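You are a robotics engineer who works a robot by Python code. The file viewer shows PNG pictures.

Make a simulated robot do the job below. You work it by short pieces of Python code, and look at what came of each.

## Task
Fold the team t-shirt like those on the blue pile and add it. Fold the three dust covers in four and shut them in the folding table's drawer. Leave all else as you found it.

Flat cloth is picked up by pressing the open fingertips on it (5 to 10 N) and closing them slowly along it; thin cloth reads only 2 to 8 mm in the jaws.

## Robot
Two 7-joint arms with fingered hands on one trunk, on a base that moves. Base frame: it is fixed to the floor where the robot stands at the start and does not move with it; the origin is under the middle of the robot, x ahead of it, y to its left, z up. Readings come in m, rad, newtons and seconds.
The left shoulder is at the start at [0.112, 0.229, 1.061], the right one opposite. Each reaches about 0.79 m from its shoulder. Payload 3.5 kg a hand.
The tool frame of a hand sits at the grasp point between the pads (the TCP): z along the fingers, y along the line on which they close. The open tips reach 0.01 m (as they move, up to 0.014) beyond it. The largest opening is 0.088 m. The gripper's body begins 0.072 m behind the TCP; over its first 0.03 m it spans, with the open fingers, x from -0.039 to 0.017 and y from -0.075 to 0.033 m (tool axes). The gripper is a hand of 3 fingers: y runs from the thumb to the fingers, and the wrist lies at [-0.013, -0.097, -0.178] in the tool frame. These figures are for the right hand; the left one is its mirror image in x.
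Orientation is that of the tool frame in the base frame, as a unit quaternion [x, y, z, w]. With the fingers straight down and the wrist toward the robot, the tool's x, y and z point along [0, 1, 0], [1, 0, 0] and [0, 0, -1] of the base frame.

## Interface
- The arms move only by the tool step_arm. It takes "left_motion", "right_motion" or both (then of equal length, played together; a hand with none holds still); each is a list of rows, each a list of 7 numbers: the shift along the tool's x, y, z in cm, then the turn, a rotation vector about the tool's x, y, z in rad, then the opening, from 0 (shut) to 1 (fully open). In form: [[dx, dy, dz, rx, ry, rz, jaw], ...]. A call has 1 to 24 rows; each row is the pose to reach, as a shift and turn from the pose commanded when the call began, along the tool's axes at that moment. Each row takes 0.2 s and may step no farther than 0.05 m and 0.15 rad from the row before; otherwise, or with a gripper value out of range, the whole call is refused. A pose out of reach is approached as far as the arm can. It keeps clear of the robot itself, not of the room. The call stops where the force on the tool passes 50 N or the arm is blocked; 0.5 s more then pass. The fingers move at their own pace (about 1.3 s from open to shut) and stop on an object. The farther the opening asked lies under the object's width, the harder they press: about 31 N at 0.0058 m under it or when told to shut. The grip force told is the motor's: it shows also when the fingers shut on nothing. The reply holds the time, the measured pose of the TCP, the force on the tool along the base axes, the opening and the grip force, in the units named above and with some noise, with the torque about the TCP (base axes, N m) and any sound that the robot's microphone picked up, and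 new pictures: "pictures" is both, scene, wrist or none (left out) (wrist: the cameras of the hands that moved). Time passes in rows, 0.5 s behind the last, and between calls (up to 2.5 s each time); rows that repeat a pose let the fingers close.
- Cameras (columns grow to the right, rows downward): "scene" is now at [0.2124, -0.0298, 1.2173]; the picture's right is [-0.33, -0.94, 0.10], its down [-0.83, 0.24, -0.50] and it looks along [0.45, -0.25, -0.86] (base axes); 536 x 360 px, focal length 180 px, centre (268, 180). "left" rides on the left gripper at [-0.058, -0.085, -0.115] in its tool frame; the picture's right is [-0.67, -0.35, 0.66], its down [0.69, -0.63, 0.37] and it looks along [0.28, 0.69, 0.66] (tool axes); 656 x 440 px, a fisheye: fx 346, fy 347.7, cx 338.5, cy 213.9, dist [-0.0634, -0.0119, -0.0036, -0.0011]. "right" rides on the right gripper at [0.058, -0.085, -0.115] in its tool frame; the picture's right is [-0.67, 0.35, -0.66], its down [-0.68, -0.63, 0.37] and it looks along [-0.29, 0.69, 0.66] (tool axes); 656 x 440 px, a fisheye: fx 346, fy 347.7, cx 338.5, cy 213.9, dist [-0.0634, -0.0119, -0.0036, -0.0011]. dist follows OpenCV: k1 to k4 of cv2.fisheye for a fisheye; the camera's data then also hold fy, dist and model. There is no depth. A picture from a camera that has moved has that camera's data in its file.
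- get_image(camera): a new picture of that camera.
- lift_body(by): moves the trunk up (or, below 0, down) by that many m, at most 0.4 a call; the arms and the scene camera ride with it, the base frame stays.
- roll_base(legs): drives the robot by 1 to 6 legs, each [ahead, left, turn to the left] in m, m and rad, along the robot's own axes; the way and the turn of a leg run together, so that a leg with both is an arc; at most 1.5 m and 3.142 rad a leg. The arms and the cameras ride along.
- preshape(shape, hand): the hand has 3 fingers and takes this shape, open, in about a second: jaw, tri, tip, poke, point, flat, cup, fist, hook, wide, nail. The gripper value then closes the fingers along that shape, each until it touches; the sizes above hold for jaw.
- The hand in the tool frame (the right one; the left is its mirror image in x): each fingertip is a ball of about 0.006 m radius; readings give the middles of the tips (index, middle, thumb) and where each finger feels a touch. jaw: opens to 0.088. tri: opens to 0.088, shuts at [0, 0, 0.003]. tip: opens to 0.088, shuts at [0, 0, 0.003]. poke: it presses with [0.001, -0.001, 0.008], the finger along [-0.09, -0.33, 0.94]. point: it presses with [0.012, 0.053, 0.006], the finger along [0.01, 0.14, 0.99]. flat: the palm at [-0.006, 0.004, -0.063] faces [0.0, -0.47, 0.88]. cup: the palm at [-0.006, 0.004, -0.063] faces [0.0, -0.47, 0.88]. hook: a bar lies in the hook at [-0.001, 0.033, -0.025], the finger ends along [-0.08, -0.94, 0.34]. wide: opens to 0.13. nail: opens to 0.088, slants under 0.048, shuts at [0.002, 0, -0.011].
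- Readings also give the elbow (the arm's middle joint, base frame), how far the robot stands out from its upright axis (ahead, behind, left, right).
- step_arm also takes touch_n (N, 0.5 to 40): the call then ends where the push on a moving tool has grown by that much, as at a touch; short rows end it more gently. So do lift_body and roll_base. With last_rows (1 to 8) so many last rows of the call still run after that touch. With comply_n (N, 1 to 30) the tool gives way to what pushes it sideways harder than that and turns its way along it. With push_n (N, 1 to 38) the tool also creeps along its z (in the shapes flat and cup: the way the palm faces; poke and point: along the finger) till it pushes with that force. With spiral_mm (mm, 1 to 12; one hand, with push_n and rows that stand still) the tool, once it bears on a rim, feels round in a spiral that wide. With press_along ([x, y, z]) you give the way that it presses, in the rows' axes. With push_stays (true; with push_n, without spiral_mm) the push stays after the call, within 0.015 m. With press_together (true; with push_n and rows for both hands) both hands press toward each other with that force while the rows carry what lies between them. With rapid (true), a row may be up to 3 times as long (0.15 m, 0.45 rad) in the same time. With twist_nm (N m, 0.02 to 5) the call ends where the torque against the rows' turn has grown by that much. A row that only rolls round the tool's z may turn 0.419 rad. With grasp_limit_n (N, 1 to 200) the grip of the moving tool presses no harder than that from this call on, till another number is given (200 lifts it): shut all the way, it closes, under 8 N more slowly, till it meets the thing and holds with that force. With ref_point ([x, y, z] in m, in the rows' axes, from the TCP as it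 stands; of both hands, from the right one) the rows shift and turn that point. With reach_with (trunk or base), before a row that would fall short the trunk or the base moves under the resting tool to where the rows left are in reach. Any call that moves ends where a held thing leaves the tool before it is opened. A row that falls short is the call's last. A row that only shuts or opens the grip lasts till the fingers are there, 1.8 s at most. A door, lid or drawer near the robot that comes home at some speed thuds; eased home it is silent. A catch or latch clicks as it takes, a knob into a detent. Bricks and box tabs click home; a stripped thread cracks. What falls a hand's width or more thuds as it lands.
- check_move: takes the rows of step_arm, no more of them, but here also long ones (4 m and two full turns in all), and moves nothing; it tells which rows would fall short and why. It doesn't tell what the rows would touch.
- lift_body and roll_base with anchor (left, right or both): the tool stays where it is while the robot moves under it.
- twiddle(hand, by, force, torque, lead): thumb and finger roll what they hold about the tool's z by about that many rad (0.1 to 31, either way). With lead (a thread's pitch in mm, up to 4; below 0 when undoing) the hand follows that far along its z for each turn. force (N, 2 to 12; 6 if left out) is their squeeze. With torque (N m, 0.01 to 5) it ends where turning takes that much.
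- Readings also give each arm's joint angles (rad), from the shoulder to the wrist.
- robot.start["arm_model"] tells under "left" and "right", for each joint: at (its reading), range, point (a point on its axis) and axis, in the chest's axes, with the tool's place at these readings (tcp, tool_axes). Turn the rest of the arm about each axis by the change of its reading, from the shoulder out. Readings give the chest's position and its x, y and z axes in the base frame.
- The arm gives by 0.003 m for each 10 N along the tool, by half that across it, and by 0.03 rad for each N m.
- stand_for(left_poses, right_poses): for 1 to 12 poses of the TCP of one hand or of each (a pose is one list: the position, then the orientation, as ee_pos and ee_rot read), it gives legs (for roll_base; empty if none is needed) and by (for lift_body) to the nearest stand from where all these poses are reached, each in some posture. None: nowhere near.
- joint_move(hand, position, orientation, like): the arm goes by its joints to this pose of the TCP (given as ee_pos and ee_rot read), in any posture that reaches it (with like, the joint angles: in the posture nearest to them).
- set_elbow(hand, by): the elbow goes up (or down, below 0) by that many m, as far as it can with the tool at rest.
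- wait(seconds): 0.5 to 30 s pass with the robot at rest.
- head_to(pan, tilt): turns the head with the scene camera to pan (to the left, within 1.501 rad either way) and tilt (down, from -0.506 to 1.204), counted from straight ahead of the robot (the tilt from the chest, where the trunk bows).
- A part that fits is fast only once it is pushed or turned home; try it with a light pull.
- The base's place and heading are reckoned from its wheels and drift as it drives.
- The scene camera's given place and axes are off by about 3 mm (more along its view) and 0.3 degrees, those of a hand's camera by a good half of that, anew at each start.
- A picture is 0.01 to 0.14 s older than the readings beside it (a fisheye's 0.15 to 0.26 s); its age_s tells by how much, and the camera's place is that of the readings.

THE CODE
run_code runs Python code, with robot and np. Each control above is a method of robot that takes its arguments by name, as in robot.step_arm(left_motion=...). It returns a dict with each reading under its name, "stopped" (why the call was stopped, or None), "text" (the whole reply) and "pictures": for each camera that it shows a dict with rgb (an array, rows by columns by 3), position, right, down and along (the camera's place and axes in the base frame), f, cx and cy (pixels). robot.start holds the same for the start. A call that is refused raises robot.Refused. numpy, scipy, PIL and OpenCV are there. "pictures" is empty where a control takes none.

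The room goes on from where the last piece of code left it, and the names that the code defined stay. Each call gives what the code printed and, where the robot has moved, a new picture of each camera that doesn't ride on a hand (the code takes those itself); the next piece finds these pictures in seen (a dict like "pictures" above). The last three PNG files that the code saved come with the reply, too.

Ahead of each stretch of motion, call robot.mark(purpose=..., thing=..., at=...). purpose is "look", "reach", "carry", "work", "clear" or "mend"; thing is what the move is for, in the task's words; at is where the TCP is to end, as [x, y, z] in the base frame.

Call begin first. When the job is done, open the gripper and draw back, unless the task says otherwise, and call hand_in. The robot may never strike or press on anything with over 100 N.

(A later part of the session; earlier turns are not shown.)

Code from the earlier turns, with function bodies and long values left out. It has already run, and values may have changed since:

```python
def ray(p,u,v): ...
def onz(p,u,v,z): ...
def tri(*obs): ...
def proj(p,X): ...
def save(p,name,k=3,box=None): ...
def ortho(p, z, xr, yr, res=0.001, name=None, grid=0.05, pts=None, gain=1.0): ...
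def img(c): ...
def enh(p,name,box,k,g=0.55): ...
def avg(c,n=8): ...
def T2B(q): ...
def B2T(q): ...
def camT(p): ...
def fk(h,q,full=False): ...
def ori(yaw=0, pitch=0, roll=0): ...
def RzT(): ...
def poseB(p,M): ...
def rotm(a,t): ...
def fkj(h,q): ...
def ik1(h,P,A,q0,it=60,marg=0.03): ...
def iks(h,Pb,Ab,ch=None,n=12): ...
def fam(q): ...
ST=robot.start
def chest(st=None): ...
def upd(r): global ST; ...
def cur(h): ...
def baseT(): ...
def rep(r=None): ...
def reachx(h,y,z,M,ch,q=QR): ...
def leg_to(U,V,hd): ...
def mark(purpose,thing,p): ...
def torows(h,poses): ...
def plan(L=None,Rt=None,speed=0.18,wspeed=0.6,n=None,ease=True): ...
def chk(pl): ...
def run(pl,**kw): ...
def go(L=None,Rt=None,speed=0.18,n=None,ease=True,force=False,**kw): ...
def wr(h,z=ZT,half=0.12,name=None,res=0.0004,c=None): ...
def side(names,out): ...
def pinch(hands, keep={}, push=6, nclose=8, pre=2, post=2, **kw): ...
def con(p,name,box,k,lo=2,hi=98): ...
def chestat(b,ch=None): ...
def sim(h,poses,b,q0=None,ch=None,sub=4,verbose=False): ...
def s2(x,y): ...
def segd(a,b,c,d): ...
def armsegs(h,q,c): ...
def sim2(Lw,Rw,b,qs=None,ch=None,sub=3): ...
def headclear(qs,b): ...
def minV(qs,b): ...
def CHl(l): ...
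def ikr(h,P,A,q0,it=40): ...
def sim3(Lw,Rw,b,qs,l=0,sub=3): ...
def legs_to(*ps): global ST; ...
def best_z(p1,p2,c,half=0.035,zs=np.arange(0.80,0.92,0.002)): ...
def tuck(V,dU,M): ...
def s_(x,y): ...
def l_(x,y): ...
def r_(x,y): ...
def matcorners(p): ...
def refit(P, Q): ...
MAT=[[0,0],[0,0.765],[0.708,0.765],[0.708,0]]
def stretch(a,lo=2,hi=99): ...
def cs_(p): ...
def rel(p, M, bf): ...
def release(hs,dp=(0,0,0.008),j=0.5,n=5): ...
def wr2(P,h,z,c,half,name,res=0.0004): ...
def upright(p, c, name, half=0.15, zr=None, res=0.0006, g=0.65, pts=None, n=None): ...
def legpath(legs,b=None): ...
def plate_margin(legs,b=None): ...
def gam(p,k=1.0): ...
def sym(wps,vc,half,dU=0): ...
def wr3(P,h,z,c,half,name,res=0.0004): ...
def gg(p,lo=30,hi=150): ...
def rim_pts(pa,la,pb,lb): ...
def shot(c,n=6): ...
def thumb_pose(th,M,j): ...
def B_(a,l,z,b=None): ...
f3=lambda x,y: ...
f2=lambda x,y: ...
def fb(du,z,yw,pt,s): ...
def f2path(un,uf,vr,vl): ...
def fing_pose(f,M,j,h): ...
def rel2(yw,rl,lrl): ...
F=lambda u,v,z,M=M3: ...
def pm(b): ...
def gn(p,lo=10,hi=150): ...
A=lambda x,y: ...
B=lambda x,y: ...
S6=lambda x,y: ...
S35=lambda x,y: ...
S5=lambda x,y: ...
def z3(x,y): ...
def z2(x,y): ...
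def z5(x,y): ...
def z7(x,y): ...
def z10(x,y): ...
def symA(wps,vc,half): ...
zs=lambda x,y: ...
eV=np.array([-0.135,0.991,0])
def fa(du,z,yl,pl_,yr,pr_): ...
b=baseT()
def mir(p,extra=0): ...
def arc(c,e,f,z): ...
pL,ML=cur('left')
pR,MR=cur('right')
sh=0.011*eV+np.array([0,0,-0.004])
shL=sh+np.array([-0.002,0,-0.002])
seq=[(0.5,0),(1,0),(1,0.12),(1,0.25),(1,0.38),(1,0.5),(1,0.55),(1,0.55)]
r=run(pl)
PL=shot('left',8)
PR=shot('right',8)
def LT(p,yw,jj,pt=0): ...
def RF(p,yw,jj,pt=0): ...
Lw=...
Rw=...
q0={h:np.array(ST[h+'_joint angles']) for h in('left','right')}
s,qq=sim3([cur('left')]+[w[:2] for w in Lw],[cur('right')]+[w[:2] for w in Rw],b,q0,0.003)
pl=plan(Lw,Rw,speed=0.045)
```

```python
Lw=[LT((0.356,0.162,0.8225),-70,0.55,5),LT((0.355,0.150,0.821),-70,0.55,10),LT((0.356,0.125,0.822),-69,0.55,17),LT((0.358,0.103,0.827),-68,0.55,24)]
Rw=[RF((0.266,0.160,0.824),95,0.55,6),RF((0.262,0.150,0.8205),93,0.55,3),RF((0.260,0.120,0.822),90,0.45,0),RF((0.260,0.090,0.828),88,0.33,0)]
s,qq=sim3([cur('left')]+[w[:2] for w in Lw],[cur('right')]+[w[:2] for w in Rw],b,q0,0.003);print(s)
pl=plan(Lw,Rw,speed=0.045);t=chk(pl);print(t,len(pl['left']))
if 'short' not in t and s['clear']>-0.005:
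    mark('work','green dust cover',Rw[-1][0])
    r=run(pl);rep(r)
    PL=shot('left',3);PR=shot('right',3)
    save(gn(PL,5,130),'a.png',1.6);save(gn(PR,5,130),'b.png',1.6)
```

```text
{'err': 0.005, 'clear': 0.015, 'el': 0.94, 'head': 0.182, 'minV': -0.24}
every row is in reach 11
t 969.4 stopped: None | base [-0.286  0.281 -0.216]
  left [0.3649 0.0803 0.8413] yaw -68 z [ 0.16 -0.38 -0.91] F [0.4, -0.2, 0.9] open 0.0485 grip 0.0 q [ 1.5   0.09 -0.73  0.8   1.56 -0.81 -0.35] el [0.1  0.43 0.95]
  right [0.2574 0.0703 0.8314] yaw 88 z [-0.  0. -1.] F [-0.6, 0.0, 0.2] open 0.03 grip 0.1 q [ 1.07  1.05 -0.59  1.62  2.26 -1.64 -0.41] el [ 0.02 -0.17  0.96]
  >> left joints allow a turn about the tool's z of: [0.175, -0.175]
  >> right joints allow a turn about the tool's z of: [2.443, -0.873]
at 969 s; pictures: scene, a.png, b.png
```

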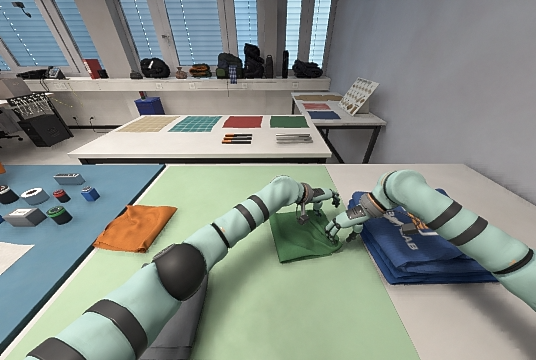

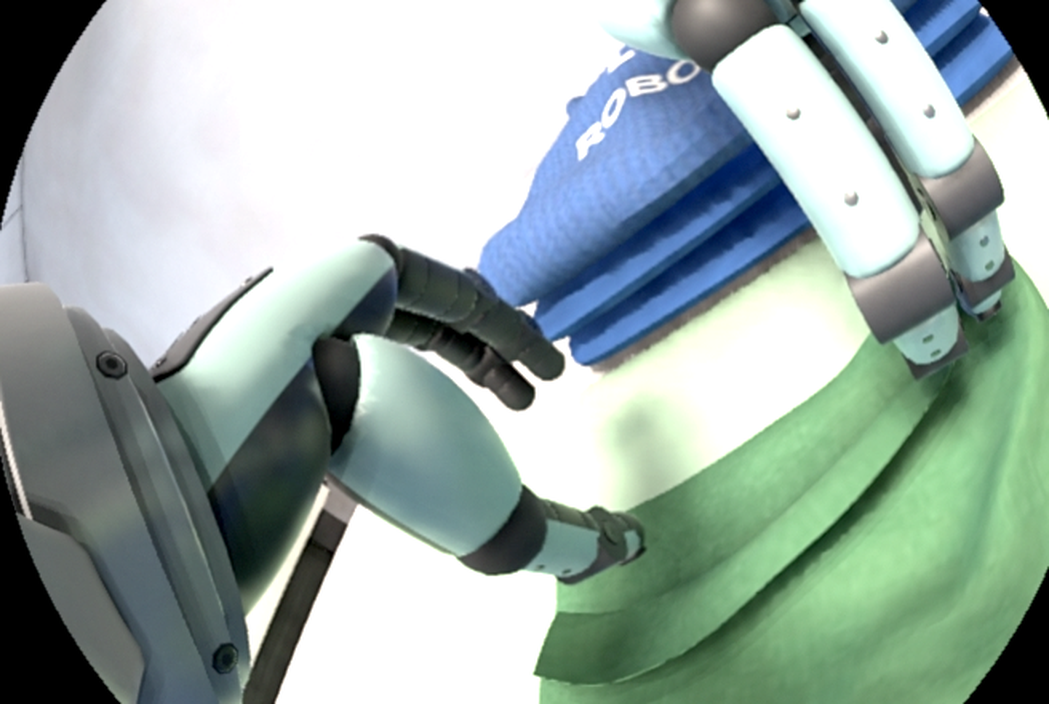

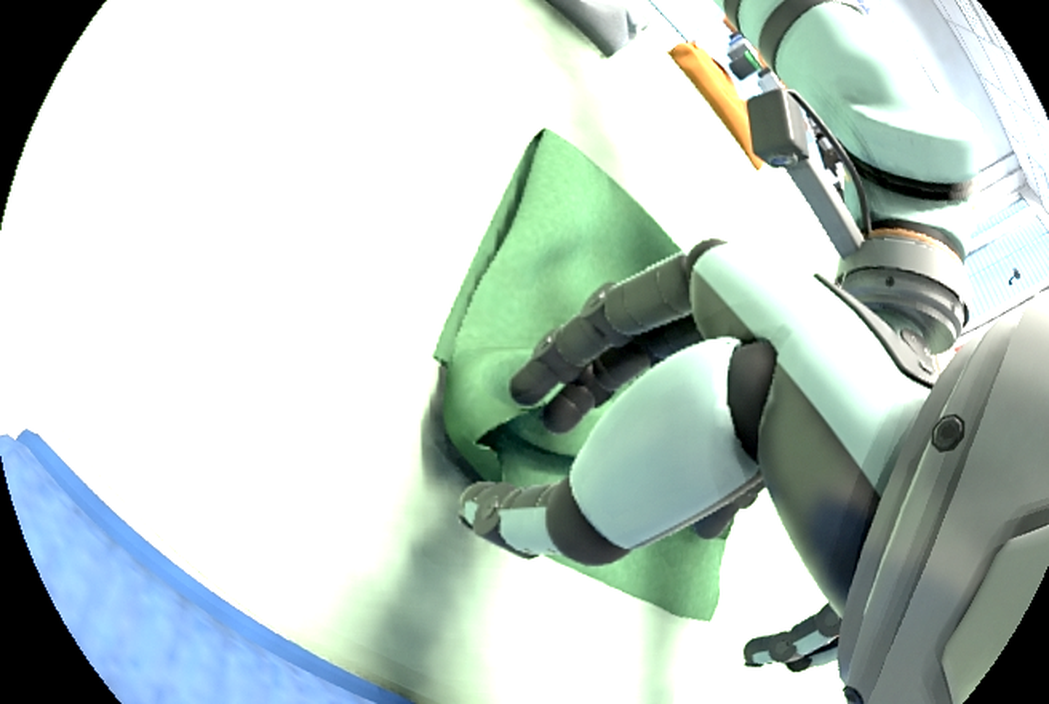

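```python
PL=shot('left',8);PR=shot('right',8)
wr3(gn(PL,10,120),'left',0.815,(0.32,0.13),0.10,'a.png',res=0.00022)
save(gn(PR,10,130),'c.png',5,(240,160,460,400))
for h in('left','right'):
    Pp,M=cur(h);print([np.round(Pp+M@np.array(t),4).tolist() for t in ST[h+'_fingertips']])
```

```text
[[0.3717, 0.0516, 0.8513], [0.3842, 0.0569, 0.8497], [0.3548, 0.1054, 0.8263]]
[[0.253, 0.0905, 0.8284], [0.2663, 0.0915, 0.8285], [0.2572, 0.0498, 0.8294]]
at 969 s; pictures: a.png, c.png
```

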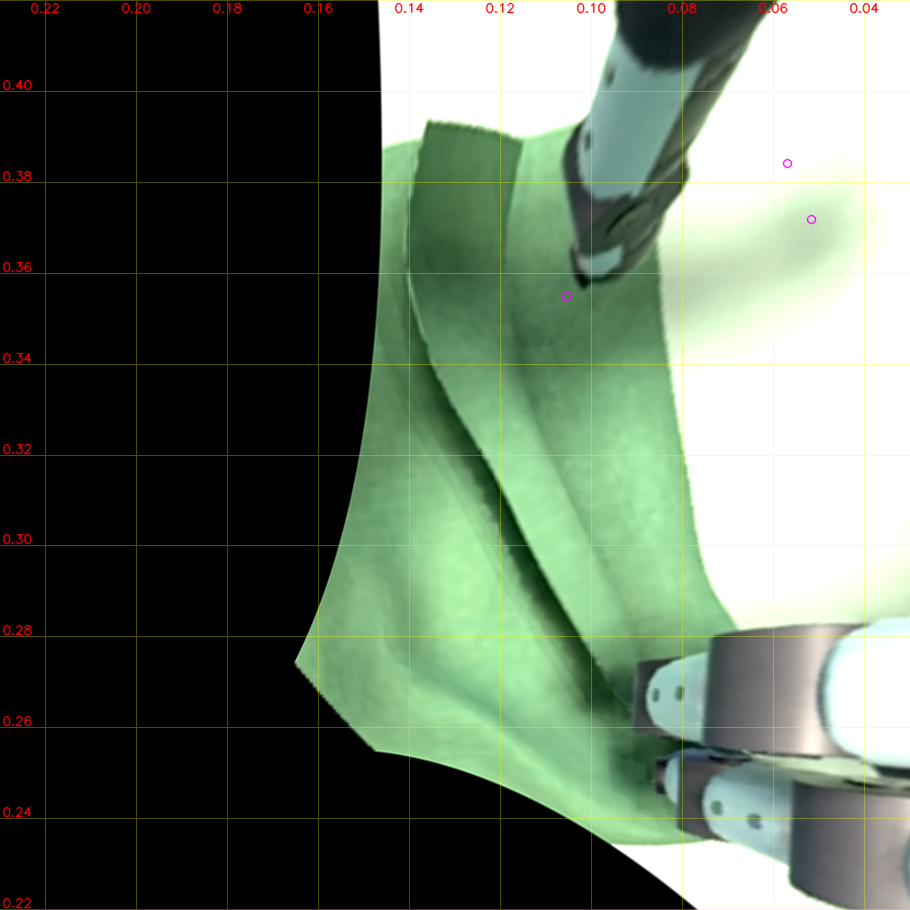

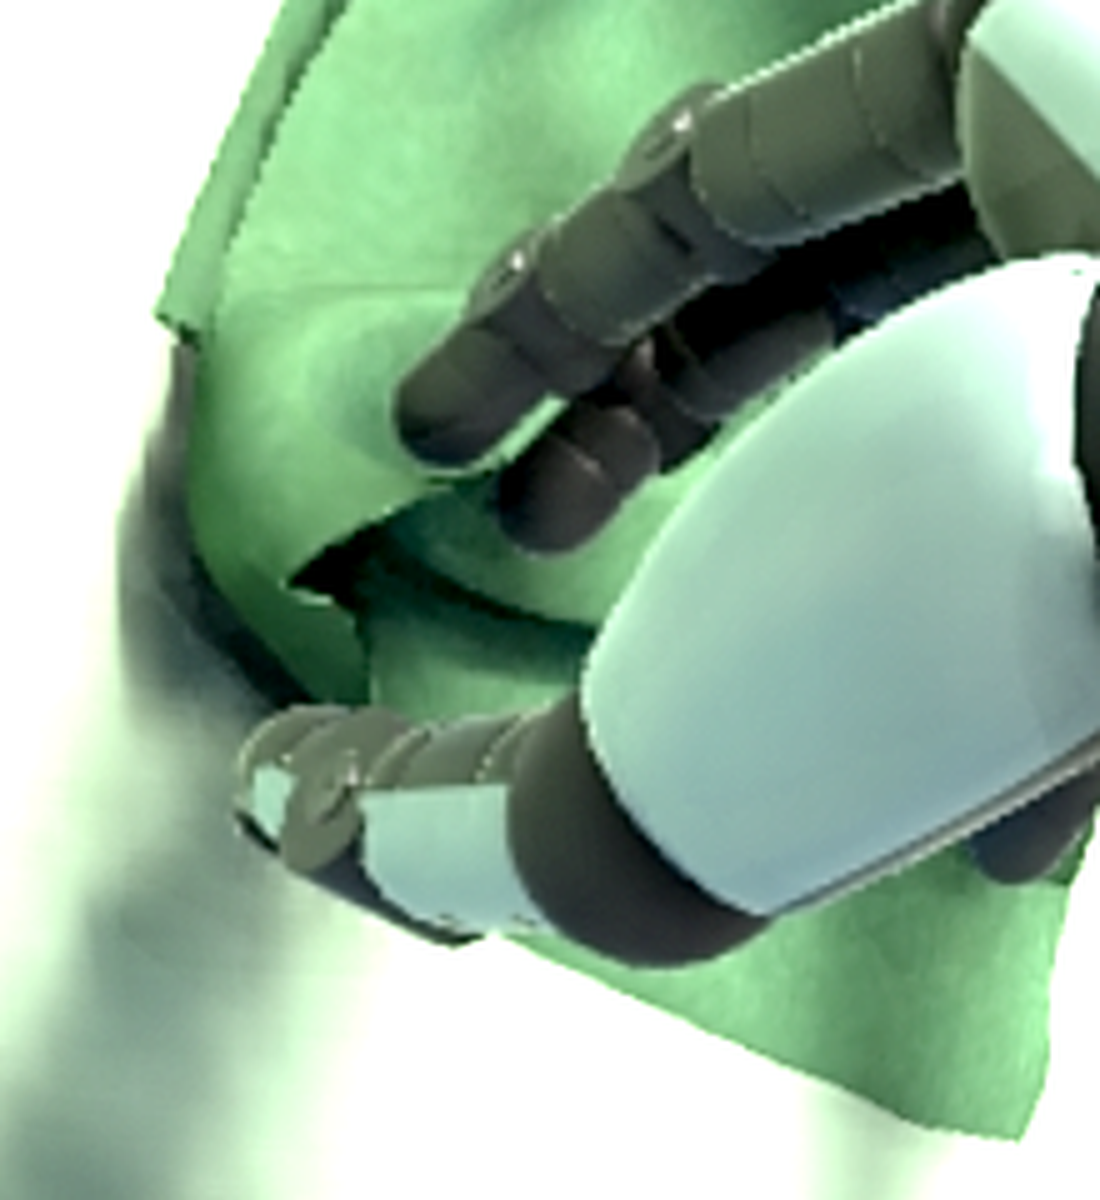

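```python
pL,ML=cur('left')
Lw=[(pL+[-0.005,0.035,0.035],ori(-68,22),0.55),([0.345,0.22,0.91],ori(-68,18),0.5),([0.33,0.28,0.92],ori(-68,14),0.5),([0.33,0.30,0.92],ori(-68,12),0.5)]
Rw=[RF((0.258,0.101,0.823),88,0.42,0),RF((0.262,0.104,0.8185),88,0.45,0),RF((0.30,0.104,0.818),86,0.45,0),RF((0.345,0.107,0.818),84,0.45,0)]
q0={h:np.array(ST[h+'_joint angles']) for h in('left','right')}
s,qq=sim3([cur('left')]+[w[:2] for w in Lw],[cur('right')]+[w[:2] for w in Rw],b,q0,0.003);print(s)
p1=plan(Lw[:2],Rw[:2],speed=0.15);print(chk(p1))
mark('mend','green dust cover',Rw[-1][0])
r=run(p1);r=go(Lw[2:],Rw[2:],speed=0.06);rep(r)
PL=shot('left',3);PR=shot('right',3);PS=shot('scene',4)
save(gn(PL,5,130),'a.png',1.6);save(gn(PR,5,130),'b.png',1.6);ortho(gn(PS,10,140),0.81,(0.15,0.45),(0.0,0.35),res=0.0005,name='c.png');
```

```text
{'err': 0.0, 'clear': 0.029, 'el': 0.96, 'head': 0.257, 'minV': -0.23}
every row is in reach
t 975.2 stopped: None | base [-0.286  0.281 -0.216]
  left [0.3316 0.3007 0.9202] yaw -68 z [ 0.07 -0.19 -0.98] F [0.1, 0.0, 0.1] open 0.0443 grip 0.0 q [ 1.4   0.72 -0.69  1.5   1.85 -1.32  0.08] el [0.1  0.62 0.98]
  right [0.3426 0.0828 0.8213] yaw 84 z [ 0.   -0.01 -1.  ] F [-0.4, 0.1, 0.5] open 0.0391 grip 0.1 q [ 1.26  0.84 -0.64  1.18  2.19 -1.69 -0.52] el [ 0.07 -0.11  0.96]
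  >> left joints allow a turn about the tool's z of: [1.222, -2.793]
  >> right joints allow a turn about the tool's z of: [2.618, -0.698]
at 975 s; pictures: scene, a.png, b.png, c.png
```

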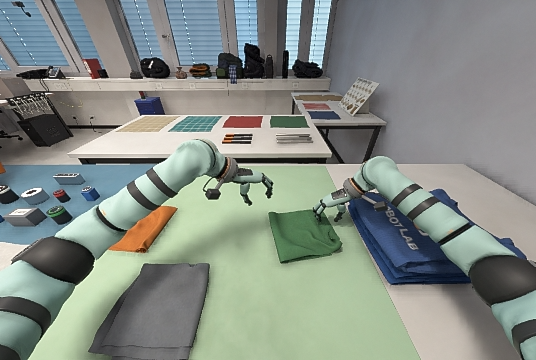

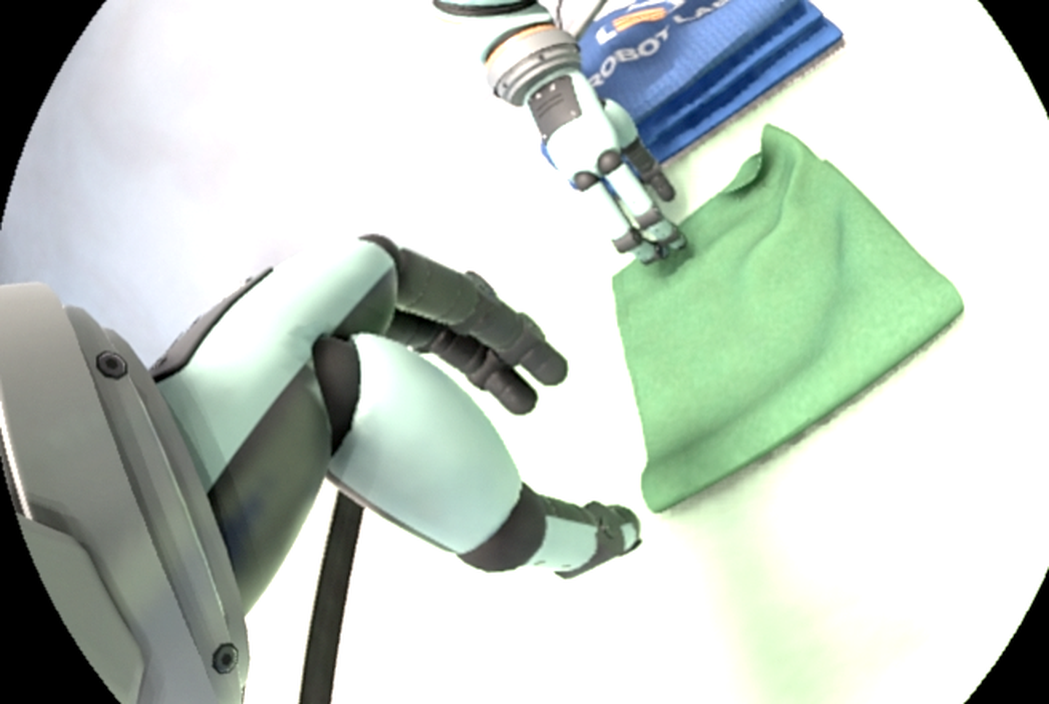

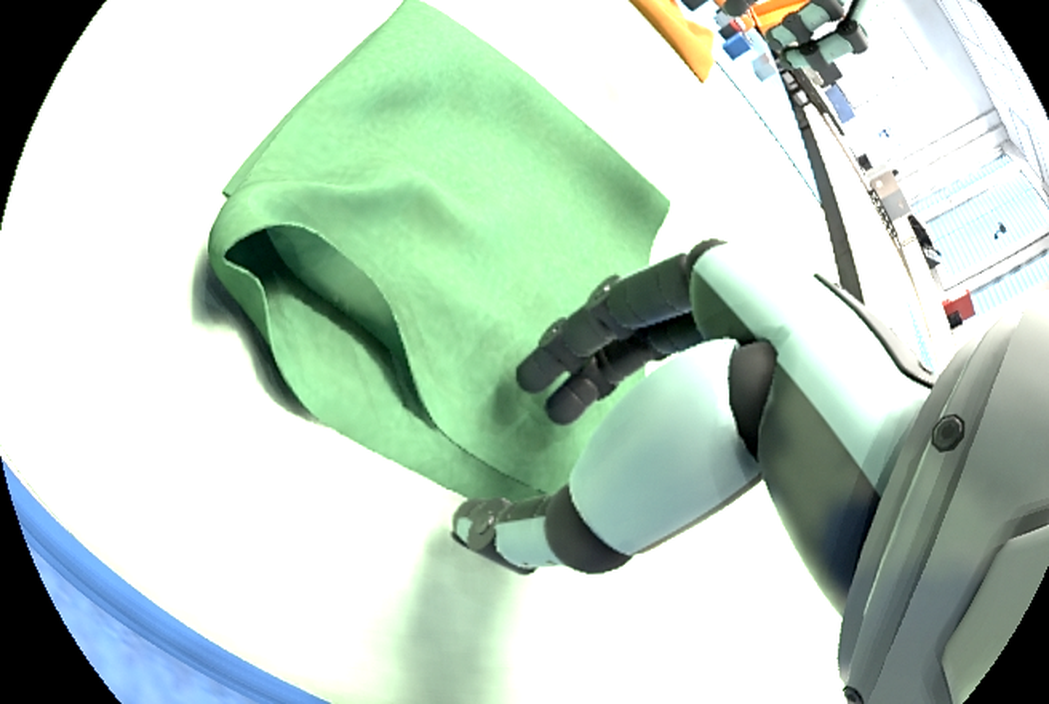

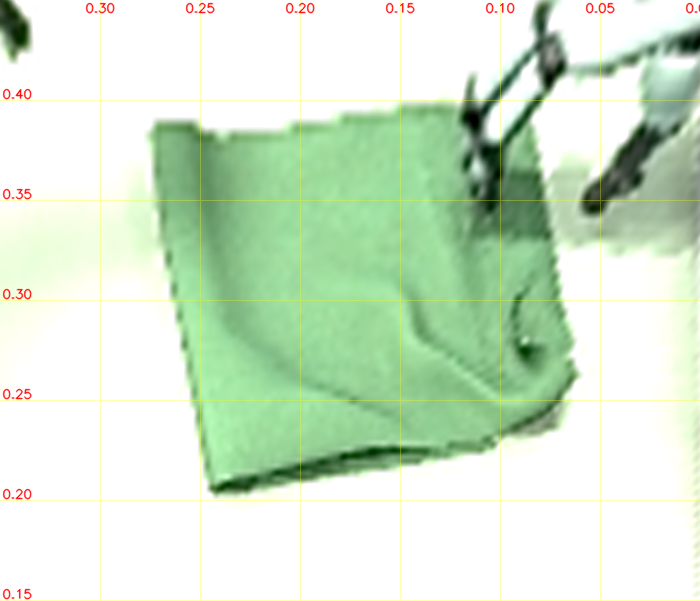

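```python
pR,MR=cur('right')
j=0.42;MLg=ori(-81,5)
gL=thumb_pose(np.array([0.294,0.2725,0.809]),MLg,j);print(gL)
Lw=[([0.32,0.29,0.905],ori(-72,10),0.48),([0.305,0.262,0.875],ori(-78,7),j),(gL+[0,0,0.033],MLg,j)]
Rw=[(pR+[-0.004,0.012,0.05],ori(80,0),0.45),([0.28,0.07,0.94],ori(60,8),0.45),([0.20,0.04,0.99],ori(38,14),0.45)]
q0={h:np.array(ST[h+'_joint angles']) for h in('left','right')}
s,qq=sim3([cur('left')]+[w[:2] for w in Lw],[cur('right')]+[w[:2] for w in Rw],b,q0,0.003);print(s)
mark('reach','green dust cover',gL)
r=go(Lw,Rw,speed=0.16);rep(r)
PL=shot('left',4);PS=shot('scene',6)
wr3(gn(PL,10,130),'left',0.808,(0.30,0.24),0.10,'a.png',res=0.00022);save(gn(PL,5,130),'b.png',1.6);ortho(gn(PS,10,140),0.81,(0.15,0.45),(0.0,0.35),res=0.0005,name='c.png');
```

```text
[0.2973 0.2484 0.8136]
{'err': 0.0, 'clear': 0.134, 'el': 0.96, 'head': 0.257, 'minV': -0.3}
t 978.2 stopped: None | base [-0.286  0.281 -0.216]
  left [0.2967 0.2481 0.847 ] yaw -81 z [ 0.02 -0.09 -1.  ] F [-0.6, -1.1, -0.1] open 0.0377 grip 0.0 q [ 1.38  0.55 -0.8   1.4   1.85 -1.37 -0.08] el [0.11 0.57 0.96]
  right [0.1978 0.0407 0.9907] yaw 38 z [ 0.19  0.15 -0.97] F [-0.1, 0.6, 0.8] open 0.0391 grip 0.1 q [ 0.73  1.7  -0.14  2.24  1.92 -0.98  0.52] el [-0.12 -0.25  1.09]
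  >> left joints allow a turn about the tool's z of: [1.047, -2.618]
  >> right joints allow a turn about the tool's z of: [1.396, -1.396]
at 978 s; pictures: scene, a.png, b.png, c.png
```

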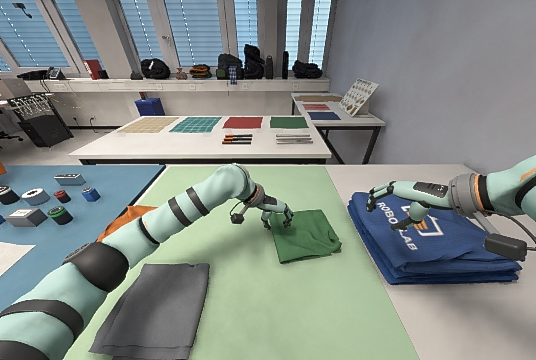

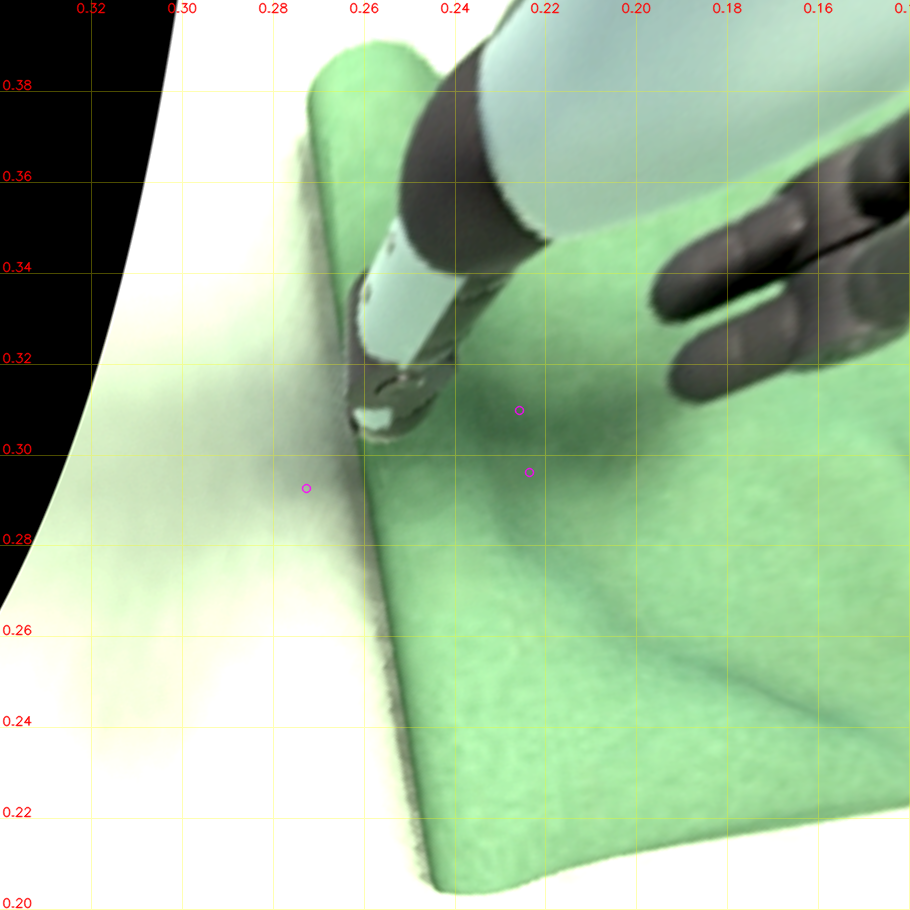

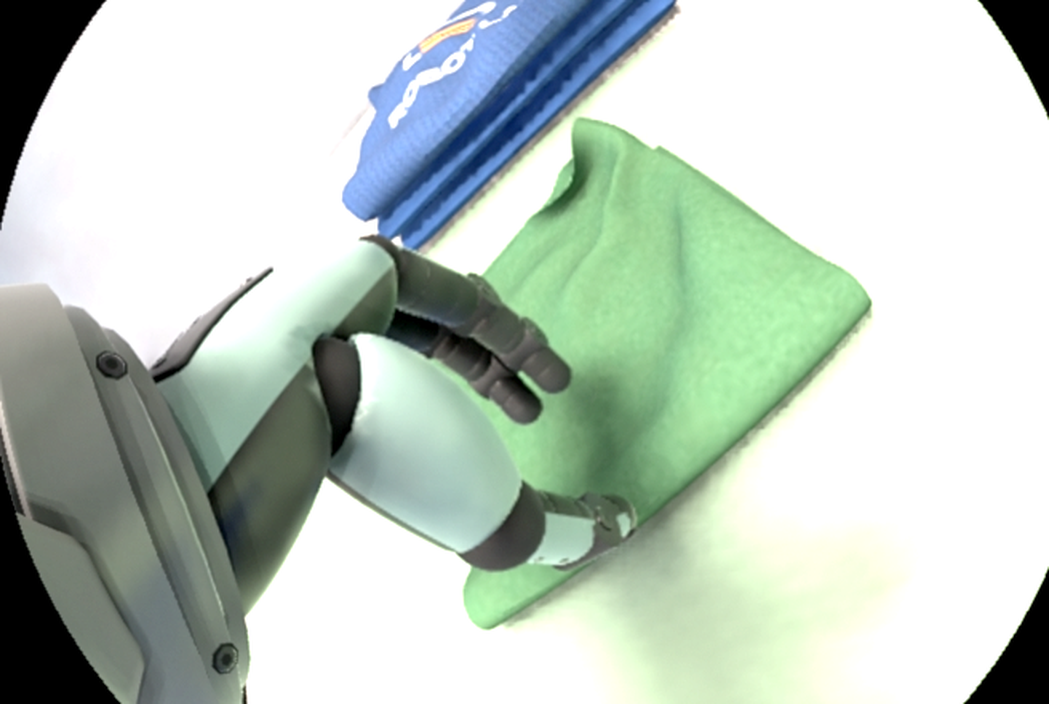

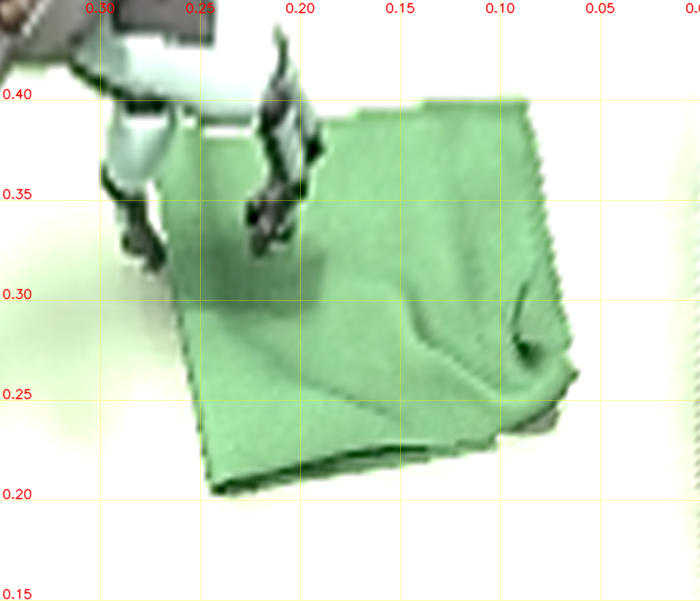

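```python
r=go([(gL+[0,-0.002,0.002],MLg,j)],None,speed=0.06)
r=pinch(['left'],{'left':1},push=6,nclose=8,pre=2);rep(r);print(ST['left_fingertips'])
cL=cur('left')[0]
mark('carry','green dust cover',cL+[0,-0.03,0.07])
r=go([(cL-0.025*eV+[0,0,0.07],MLg,0)],None,speed=0.08);rep(r);print(ST['left_fingertips'])
PL=shot('left',3);PR=shot('right',3);PS=shot('scene',4)
save(gn(PL,5,130),'a.png',1.6);save(gn(PR,5,130),'b.png',1.6);save(gn(PS,5,130),'c.png',8,(240,170,360,280))
```

```text
t 982.2 stopped: None | base [-0.286  0.281 -0.216]
  left [0.301  0.2269 0.8103] yaw -81 z [ 0.02 -0.09 -1.  ] F [-0.2, 2.6, 5.2] open 0.0053 grip 30.9 q [ 1.35  0.47 -0.82  1.31  1.78 -1.31 -0.15] el [0.11 0.55 0.94]
  right [0.1969 0.0395 0.9901] yaw 38 z [ 0.19  0.15 -0.97] F [-0.7, 0.6, -0.1] open 0.0391 grip 0.0 q [ 0.73  1.7  -0.14  2.24  1.92 -0.98  0.52] el [-0.12 -0.25  1.09]
  >> left joints allow a turn about the tool's z of: [0.873, -2.269]
[[-0.0037, 0.0098, 0.0029], [0.0119, 0.0071, 0.0016], [-0.0032, 0.0001, -0.0008]]
t 984.7 stopped: None | base [-0.286  0.281 -0.216]
  left [0.3035 0.202  0.878 ] yaw -81 z [ 0.02 -0.08 -1.  ] F [-0.5, -0.6, 0.1] open 0.0036 grip 31.0 q [ 1.5   0.45 -0.82  1.28  1.85 -1.39 -0.04] el [0.12 0.53 0.98]
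  right [0.1974 0.0396 0.9899] yaw 38 z [ 0.19  0.15 -0.97] F [0.0, -0.6, 0.0] open 0.0391 grip 0.0 q [ 0.73  1.7  -0.14  2.24  1.92 -0.98  0.52] el [-0.12 -0.25  1.09]
  >> left joints allow a turn about the tool's z of: [0.873, -2.443]
[[-0.0059, 0.0099, 0.0033], [0.0068, 0.006, 0.0032], [-0.0058, -0.001, 0.0003]]
at 985 s; pictures: scene, a.png, b.png, c.png
```

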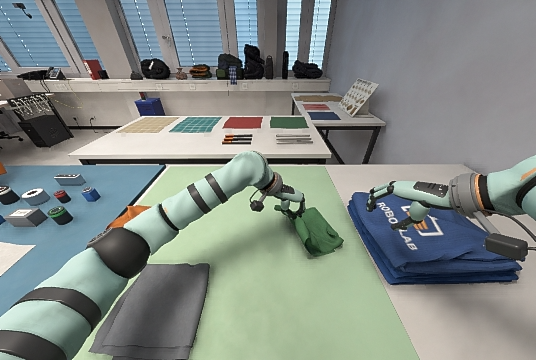

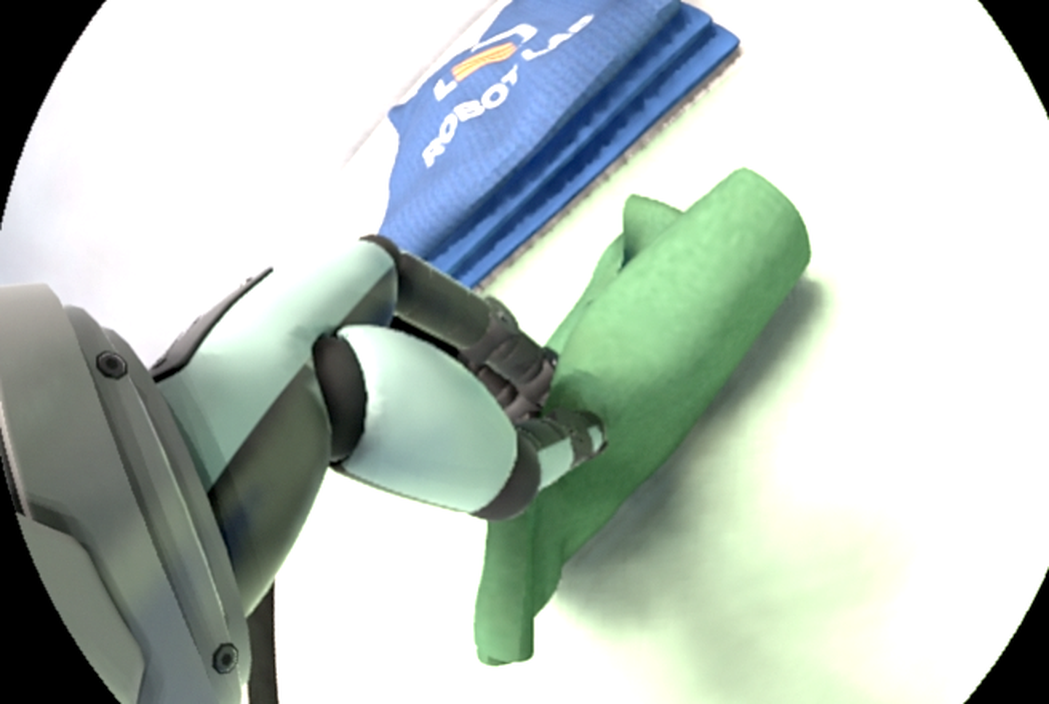

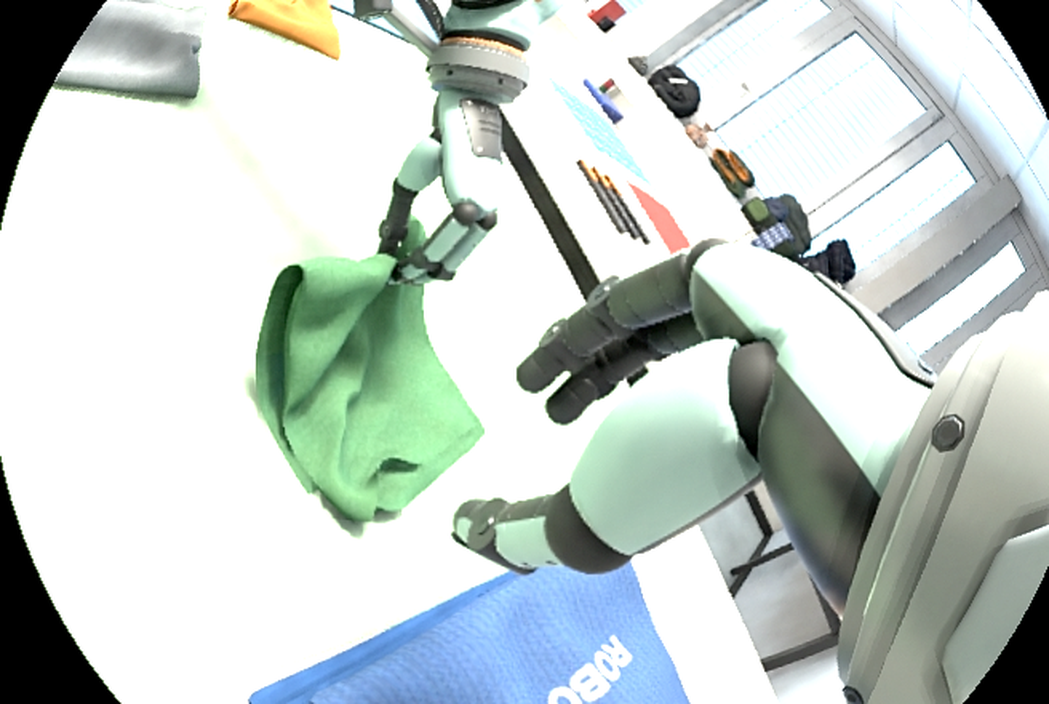

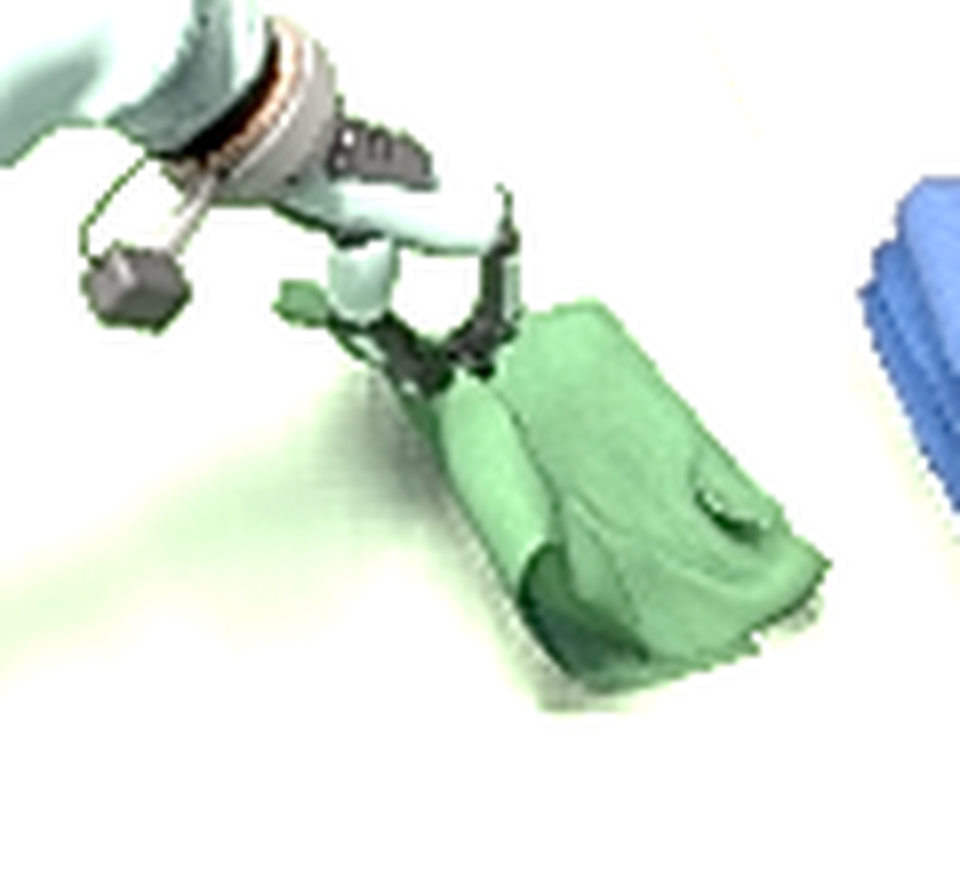

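```python
mark('carry','green dust cover',[0.26,0.22,1.04])
r=go([([0.308,0.18,0.95],ori(-80,7),0),([0.30,0.19,1.02],ori(-76,10),0),([0.27,0.22,1.05],ori(-72,12),0)],None,speed=0.12);rep(r);print(ST['left_fingertips'])
PL=shot('left',3);PR=shot('right',3);PS=shot('scene',4)
save(gn(PL,5,130),'a.png',1.6);save(gn(PR,5,130),'b.png',1.6);save(gn(PS,5,130),'c.png',6,(220,110,380,280))
```

```text
t 987.2 stopped: None | base [-0.286  0.281 -0.216]
  left [0.2697 0.2192 1.0515] yaw -72 z [ 0.06 -0.2  -0.98] F [0.1, 0.0, -0.2] open 0.0031 grip 30.7 q [ 1.72  0.65 -0.73  1.53  1.97 -1.47  0.39] el [0.13 0.57 1.07]
  right [0.1973 0.0397 0.99  ] yaw 38 z [ 0.19  0.15 -0.97] F [0.4, -0.7, 0.5] open 0.0391 grip 0.0 q [ 0.73  1.7  -0.14  2.24  1.92 -0.98  0.52] el [-0.12 -0.25  1.09]
  >> left joints allow a turn about the tool's z of: [1.222, -2.443]
[[-0.0059, 0.0099, 0.0033], [0.0068, 0.006, 0.0032], [-0.0058, -0.001, 0.0003]]
at 990 s; pictures: scene, a.png, b.png, c.png
```

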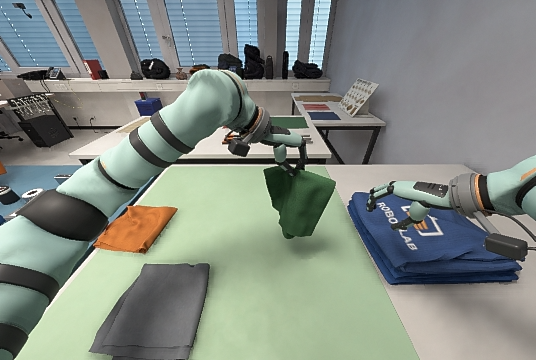

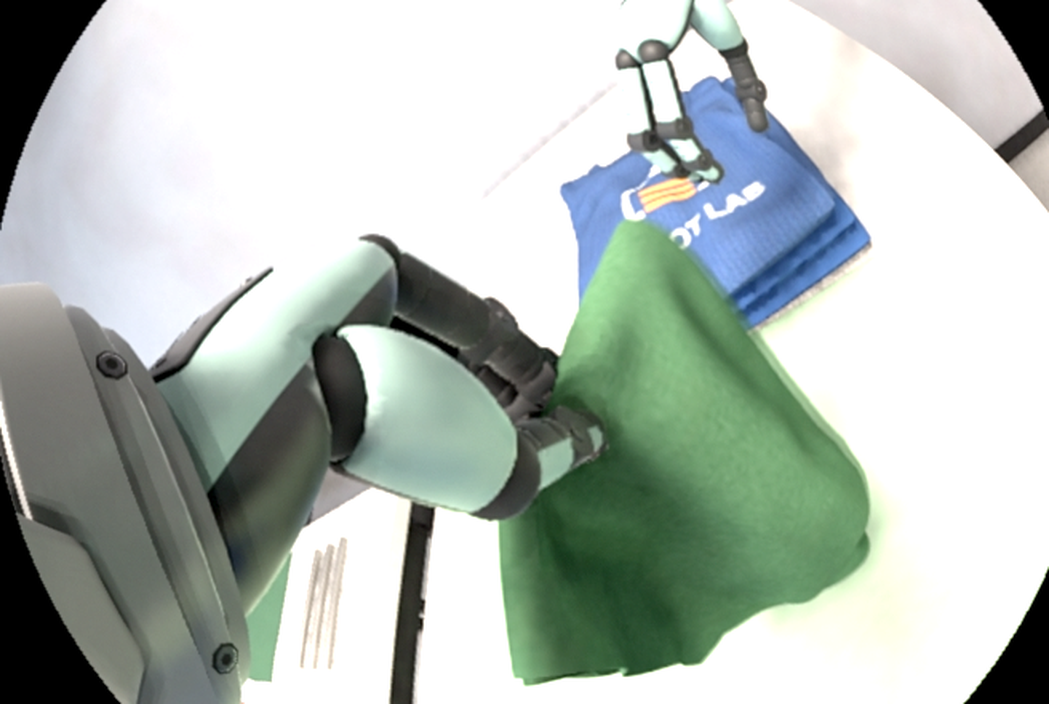

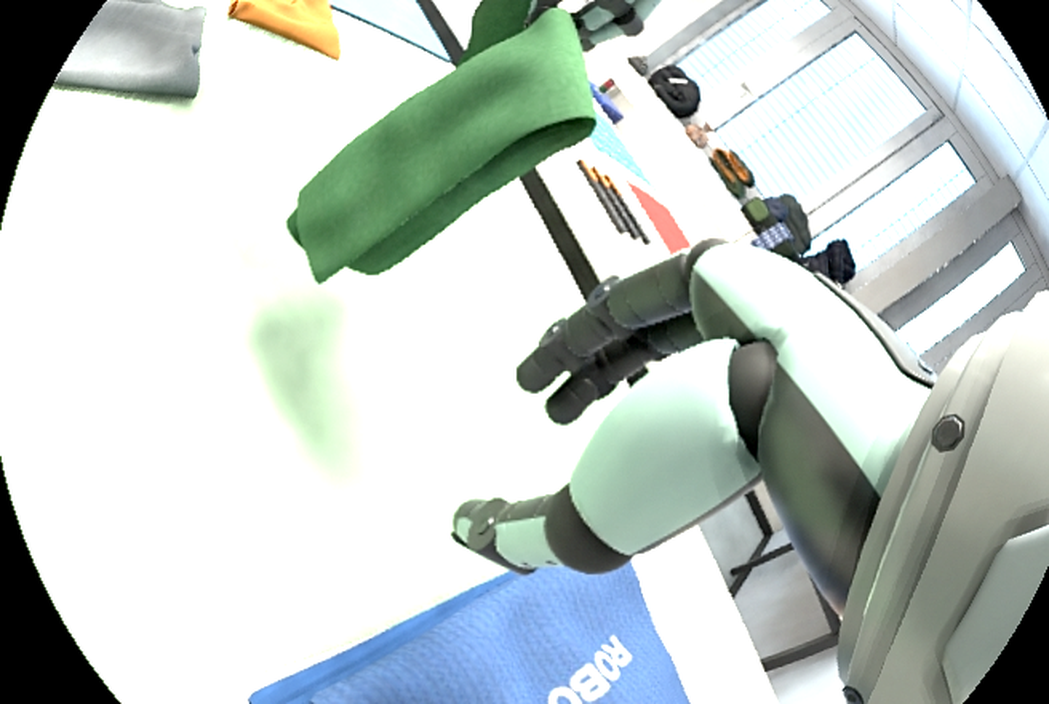

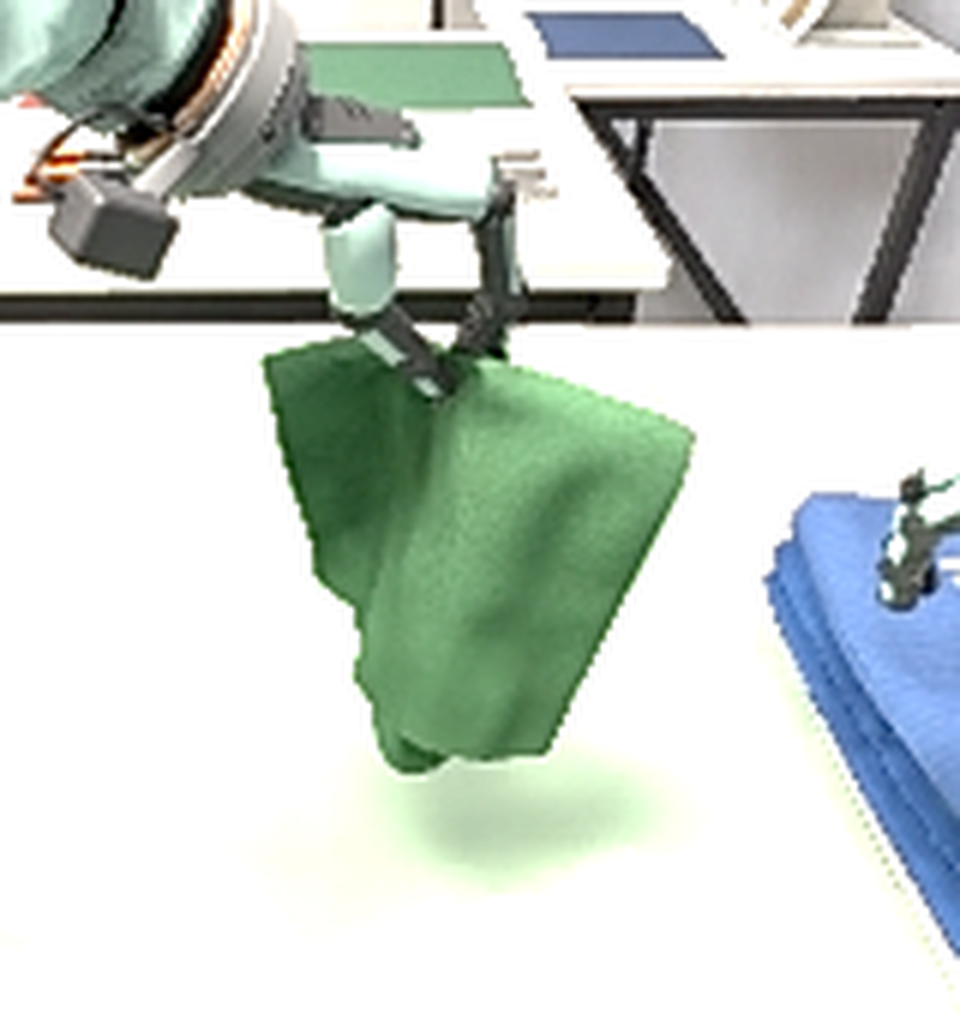

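```python
print(B2T(np.array([0,0,0.])),baseT())
print({k:v for k,v in ST.items() if 'stand' in k or 'reach' in k or 'extent' in k or 'out' in k})
print([k for k in ST]); print(MAT)
```

```text
[-0.5035 -0.0562  0.    ] [-0.2864  0.2814 -0.216 ]
{"left joints allow a turn about the tool's z of": [1.222, -2.443], 'stands out': [0.581, 0.259, 0.369, 0.598]}
['stopped', 'text', 'clock', 'left_ee_pos', 'left_ee_rot', 'left_force', 'left_torque', 'left_opening', 'left_gripper_force', 'left_shape', 'left_fingertips', 'left_joint angles', 'left_elbow', 'right_ee_pos', 'right_ee_rot', 'right_force', 'right_torque', 'right_opening', 'right_gripper_force', 'right_shape', 'right_fingertips', 'right_joint angles', 'right_elbow', "left joints allow a turn about the tool's z of", 'trunk travel left (down, up)', 'robot x, y, heading', 'stands out', 'chest position', 'chest axes', 'head pan, tilt', 'pictures']
[[0, 0], [0, 0.765], [0.708, 0.765], [0.708, 0]]
at 990 s; pictures: none, as the robot has not moved
```

```python
legs=legs_to((-0.44,0.24,0),(-0.70,0.0,0));print(legs,plate_margin(legs))
mark('carry','green dust cover',B_(0.556,-0.06,1.05,np.array([-0.70,0,0])))
r=upd(robot.roll_base(legs=legs));rep(r)
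r=upd(robot.head_to(pan=-0.35,tilt=0.75))
PS=shot('scene',8);save(PS,'a.png',2.2)
```

```text
[[-0.15356739752057721, -0.04166137307184105, 0.0037704373520887624], [-0.26, -0.24, 0.0]] 0.107
t 993.4 stopped: None | base [-0.695  0.009 -0.216]
  left [-0.139  -0.0487  1.0507] yaw -72 z [ 0.06 -0.2  -0.98] F [0.0, 0.3, 0.3] open 0.0032 grip 31.2 q [ 1.72  0.65 -0.73  1.52  1.98 -1.47  0.39] el [-0.29  0.3   1.07]
  right [-0.2109 -0.2306  0.9908] yaw 38 z [ 0.19  0.16 -0.97] F [-0.6, 0.0, -0.2] open 0.0391 grip 0.0 q [ 0.72  1.7  -0.14  2.24  1.92 -0.98  0.52] el [-0.52 -0.52  1.09]
at 996 s; pictures: scene, a.png
```

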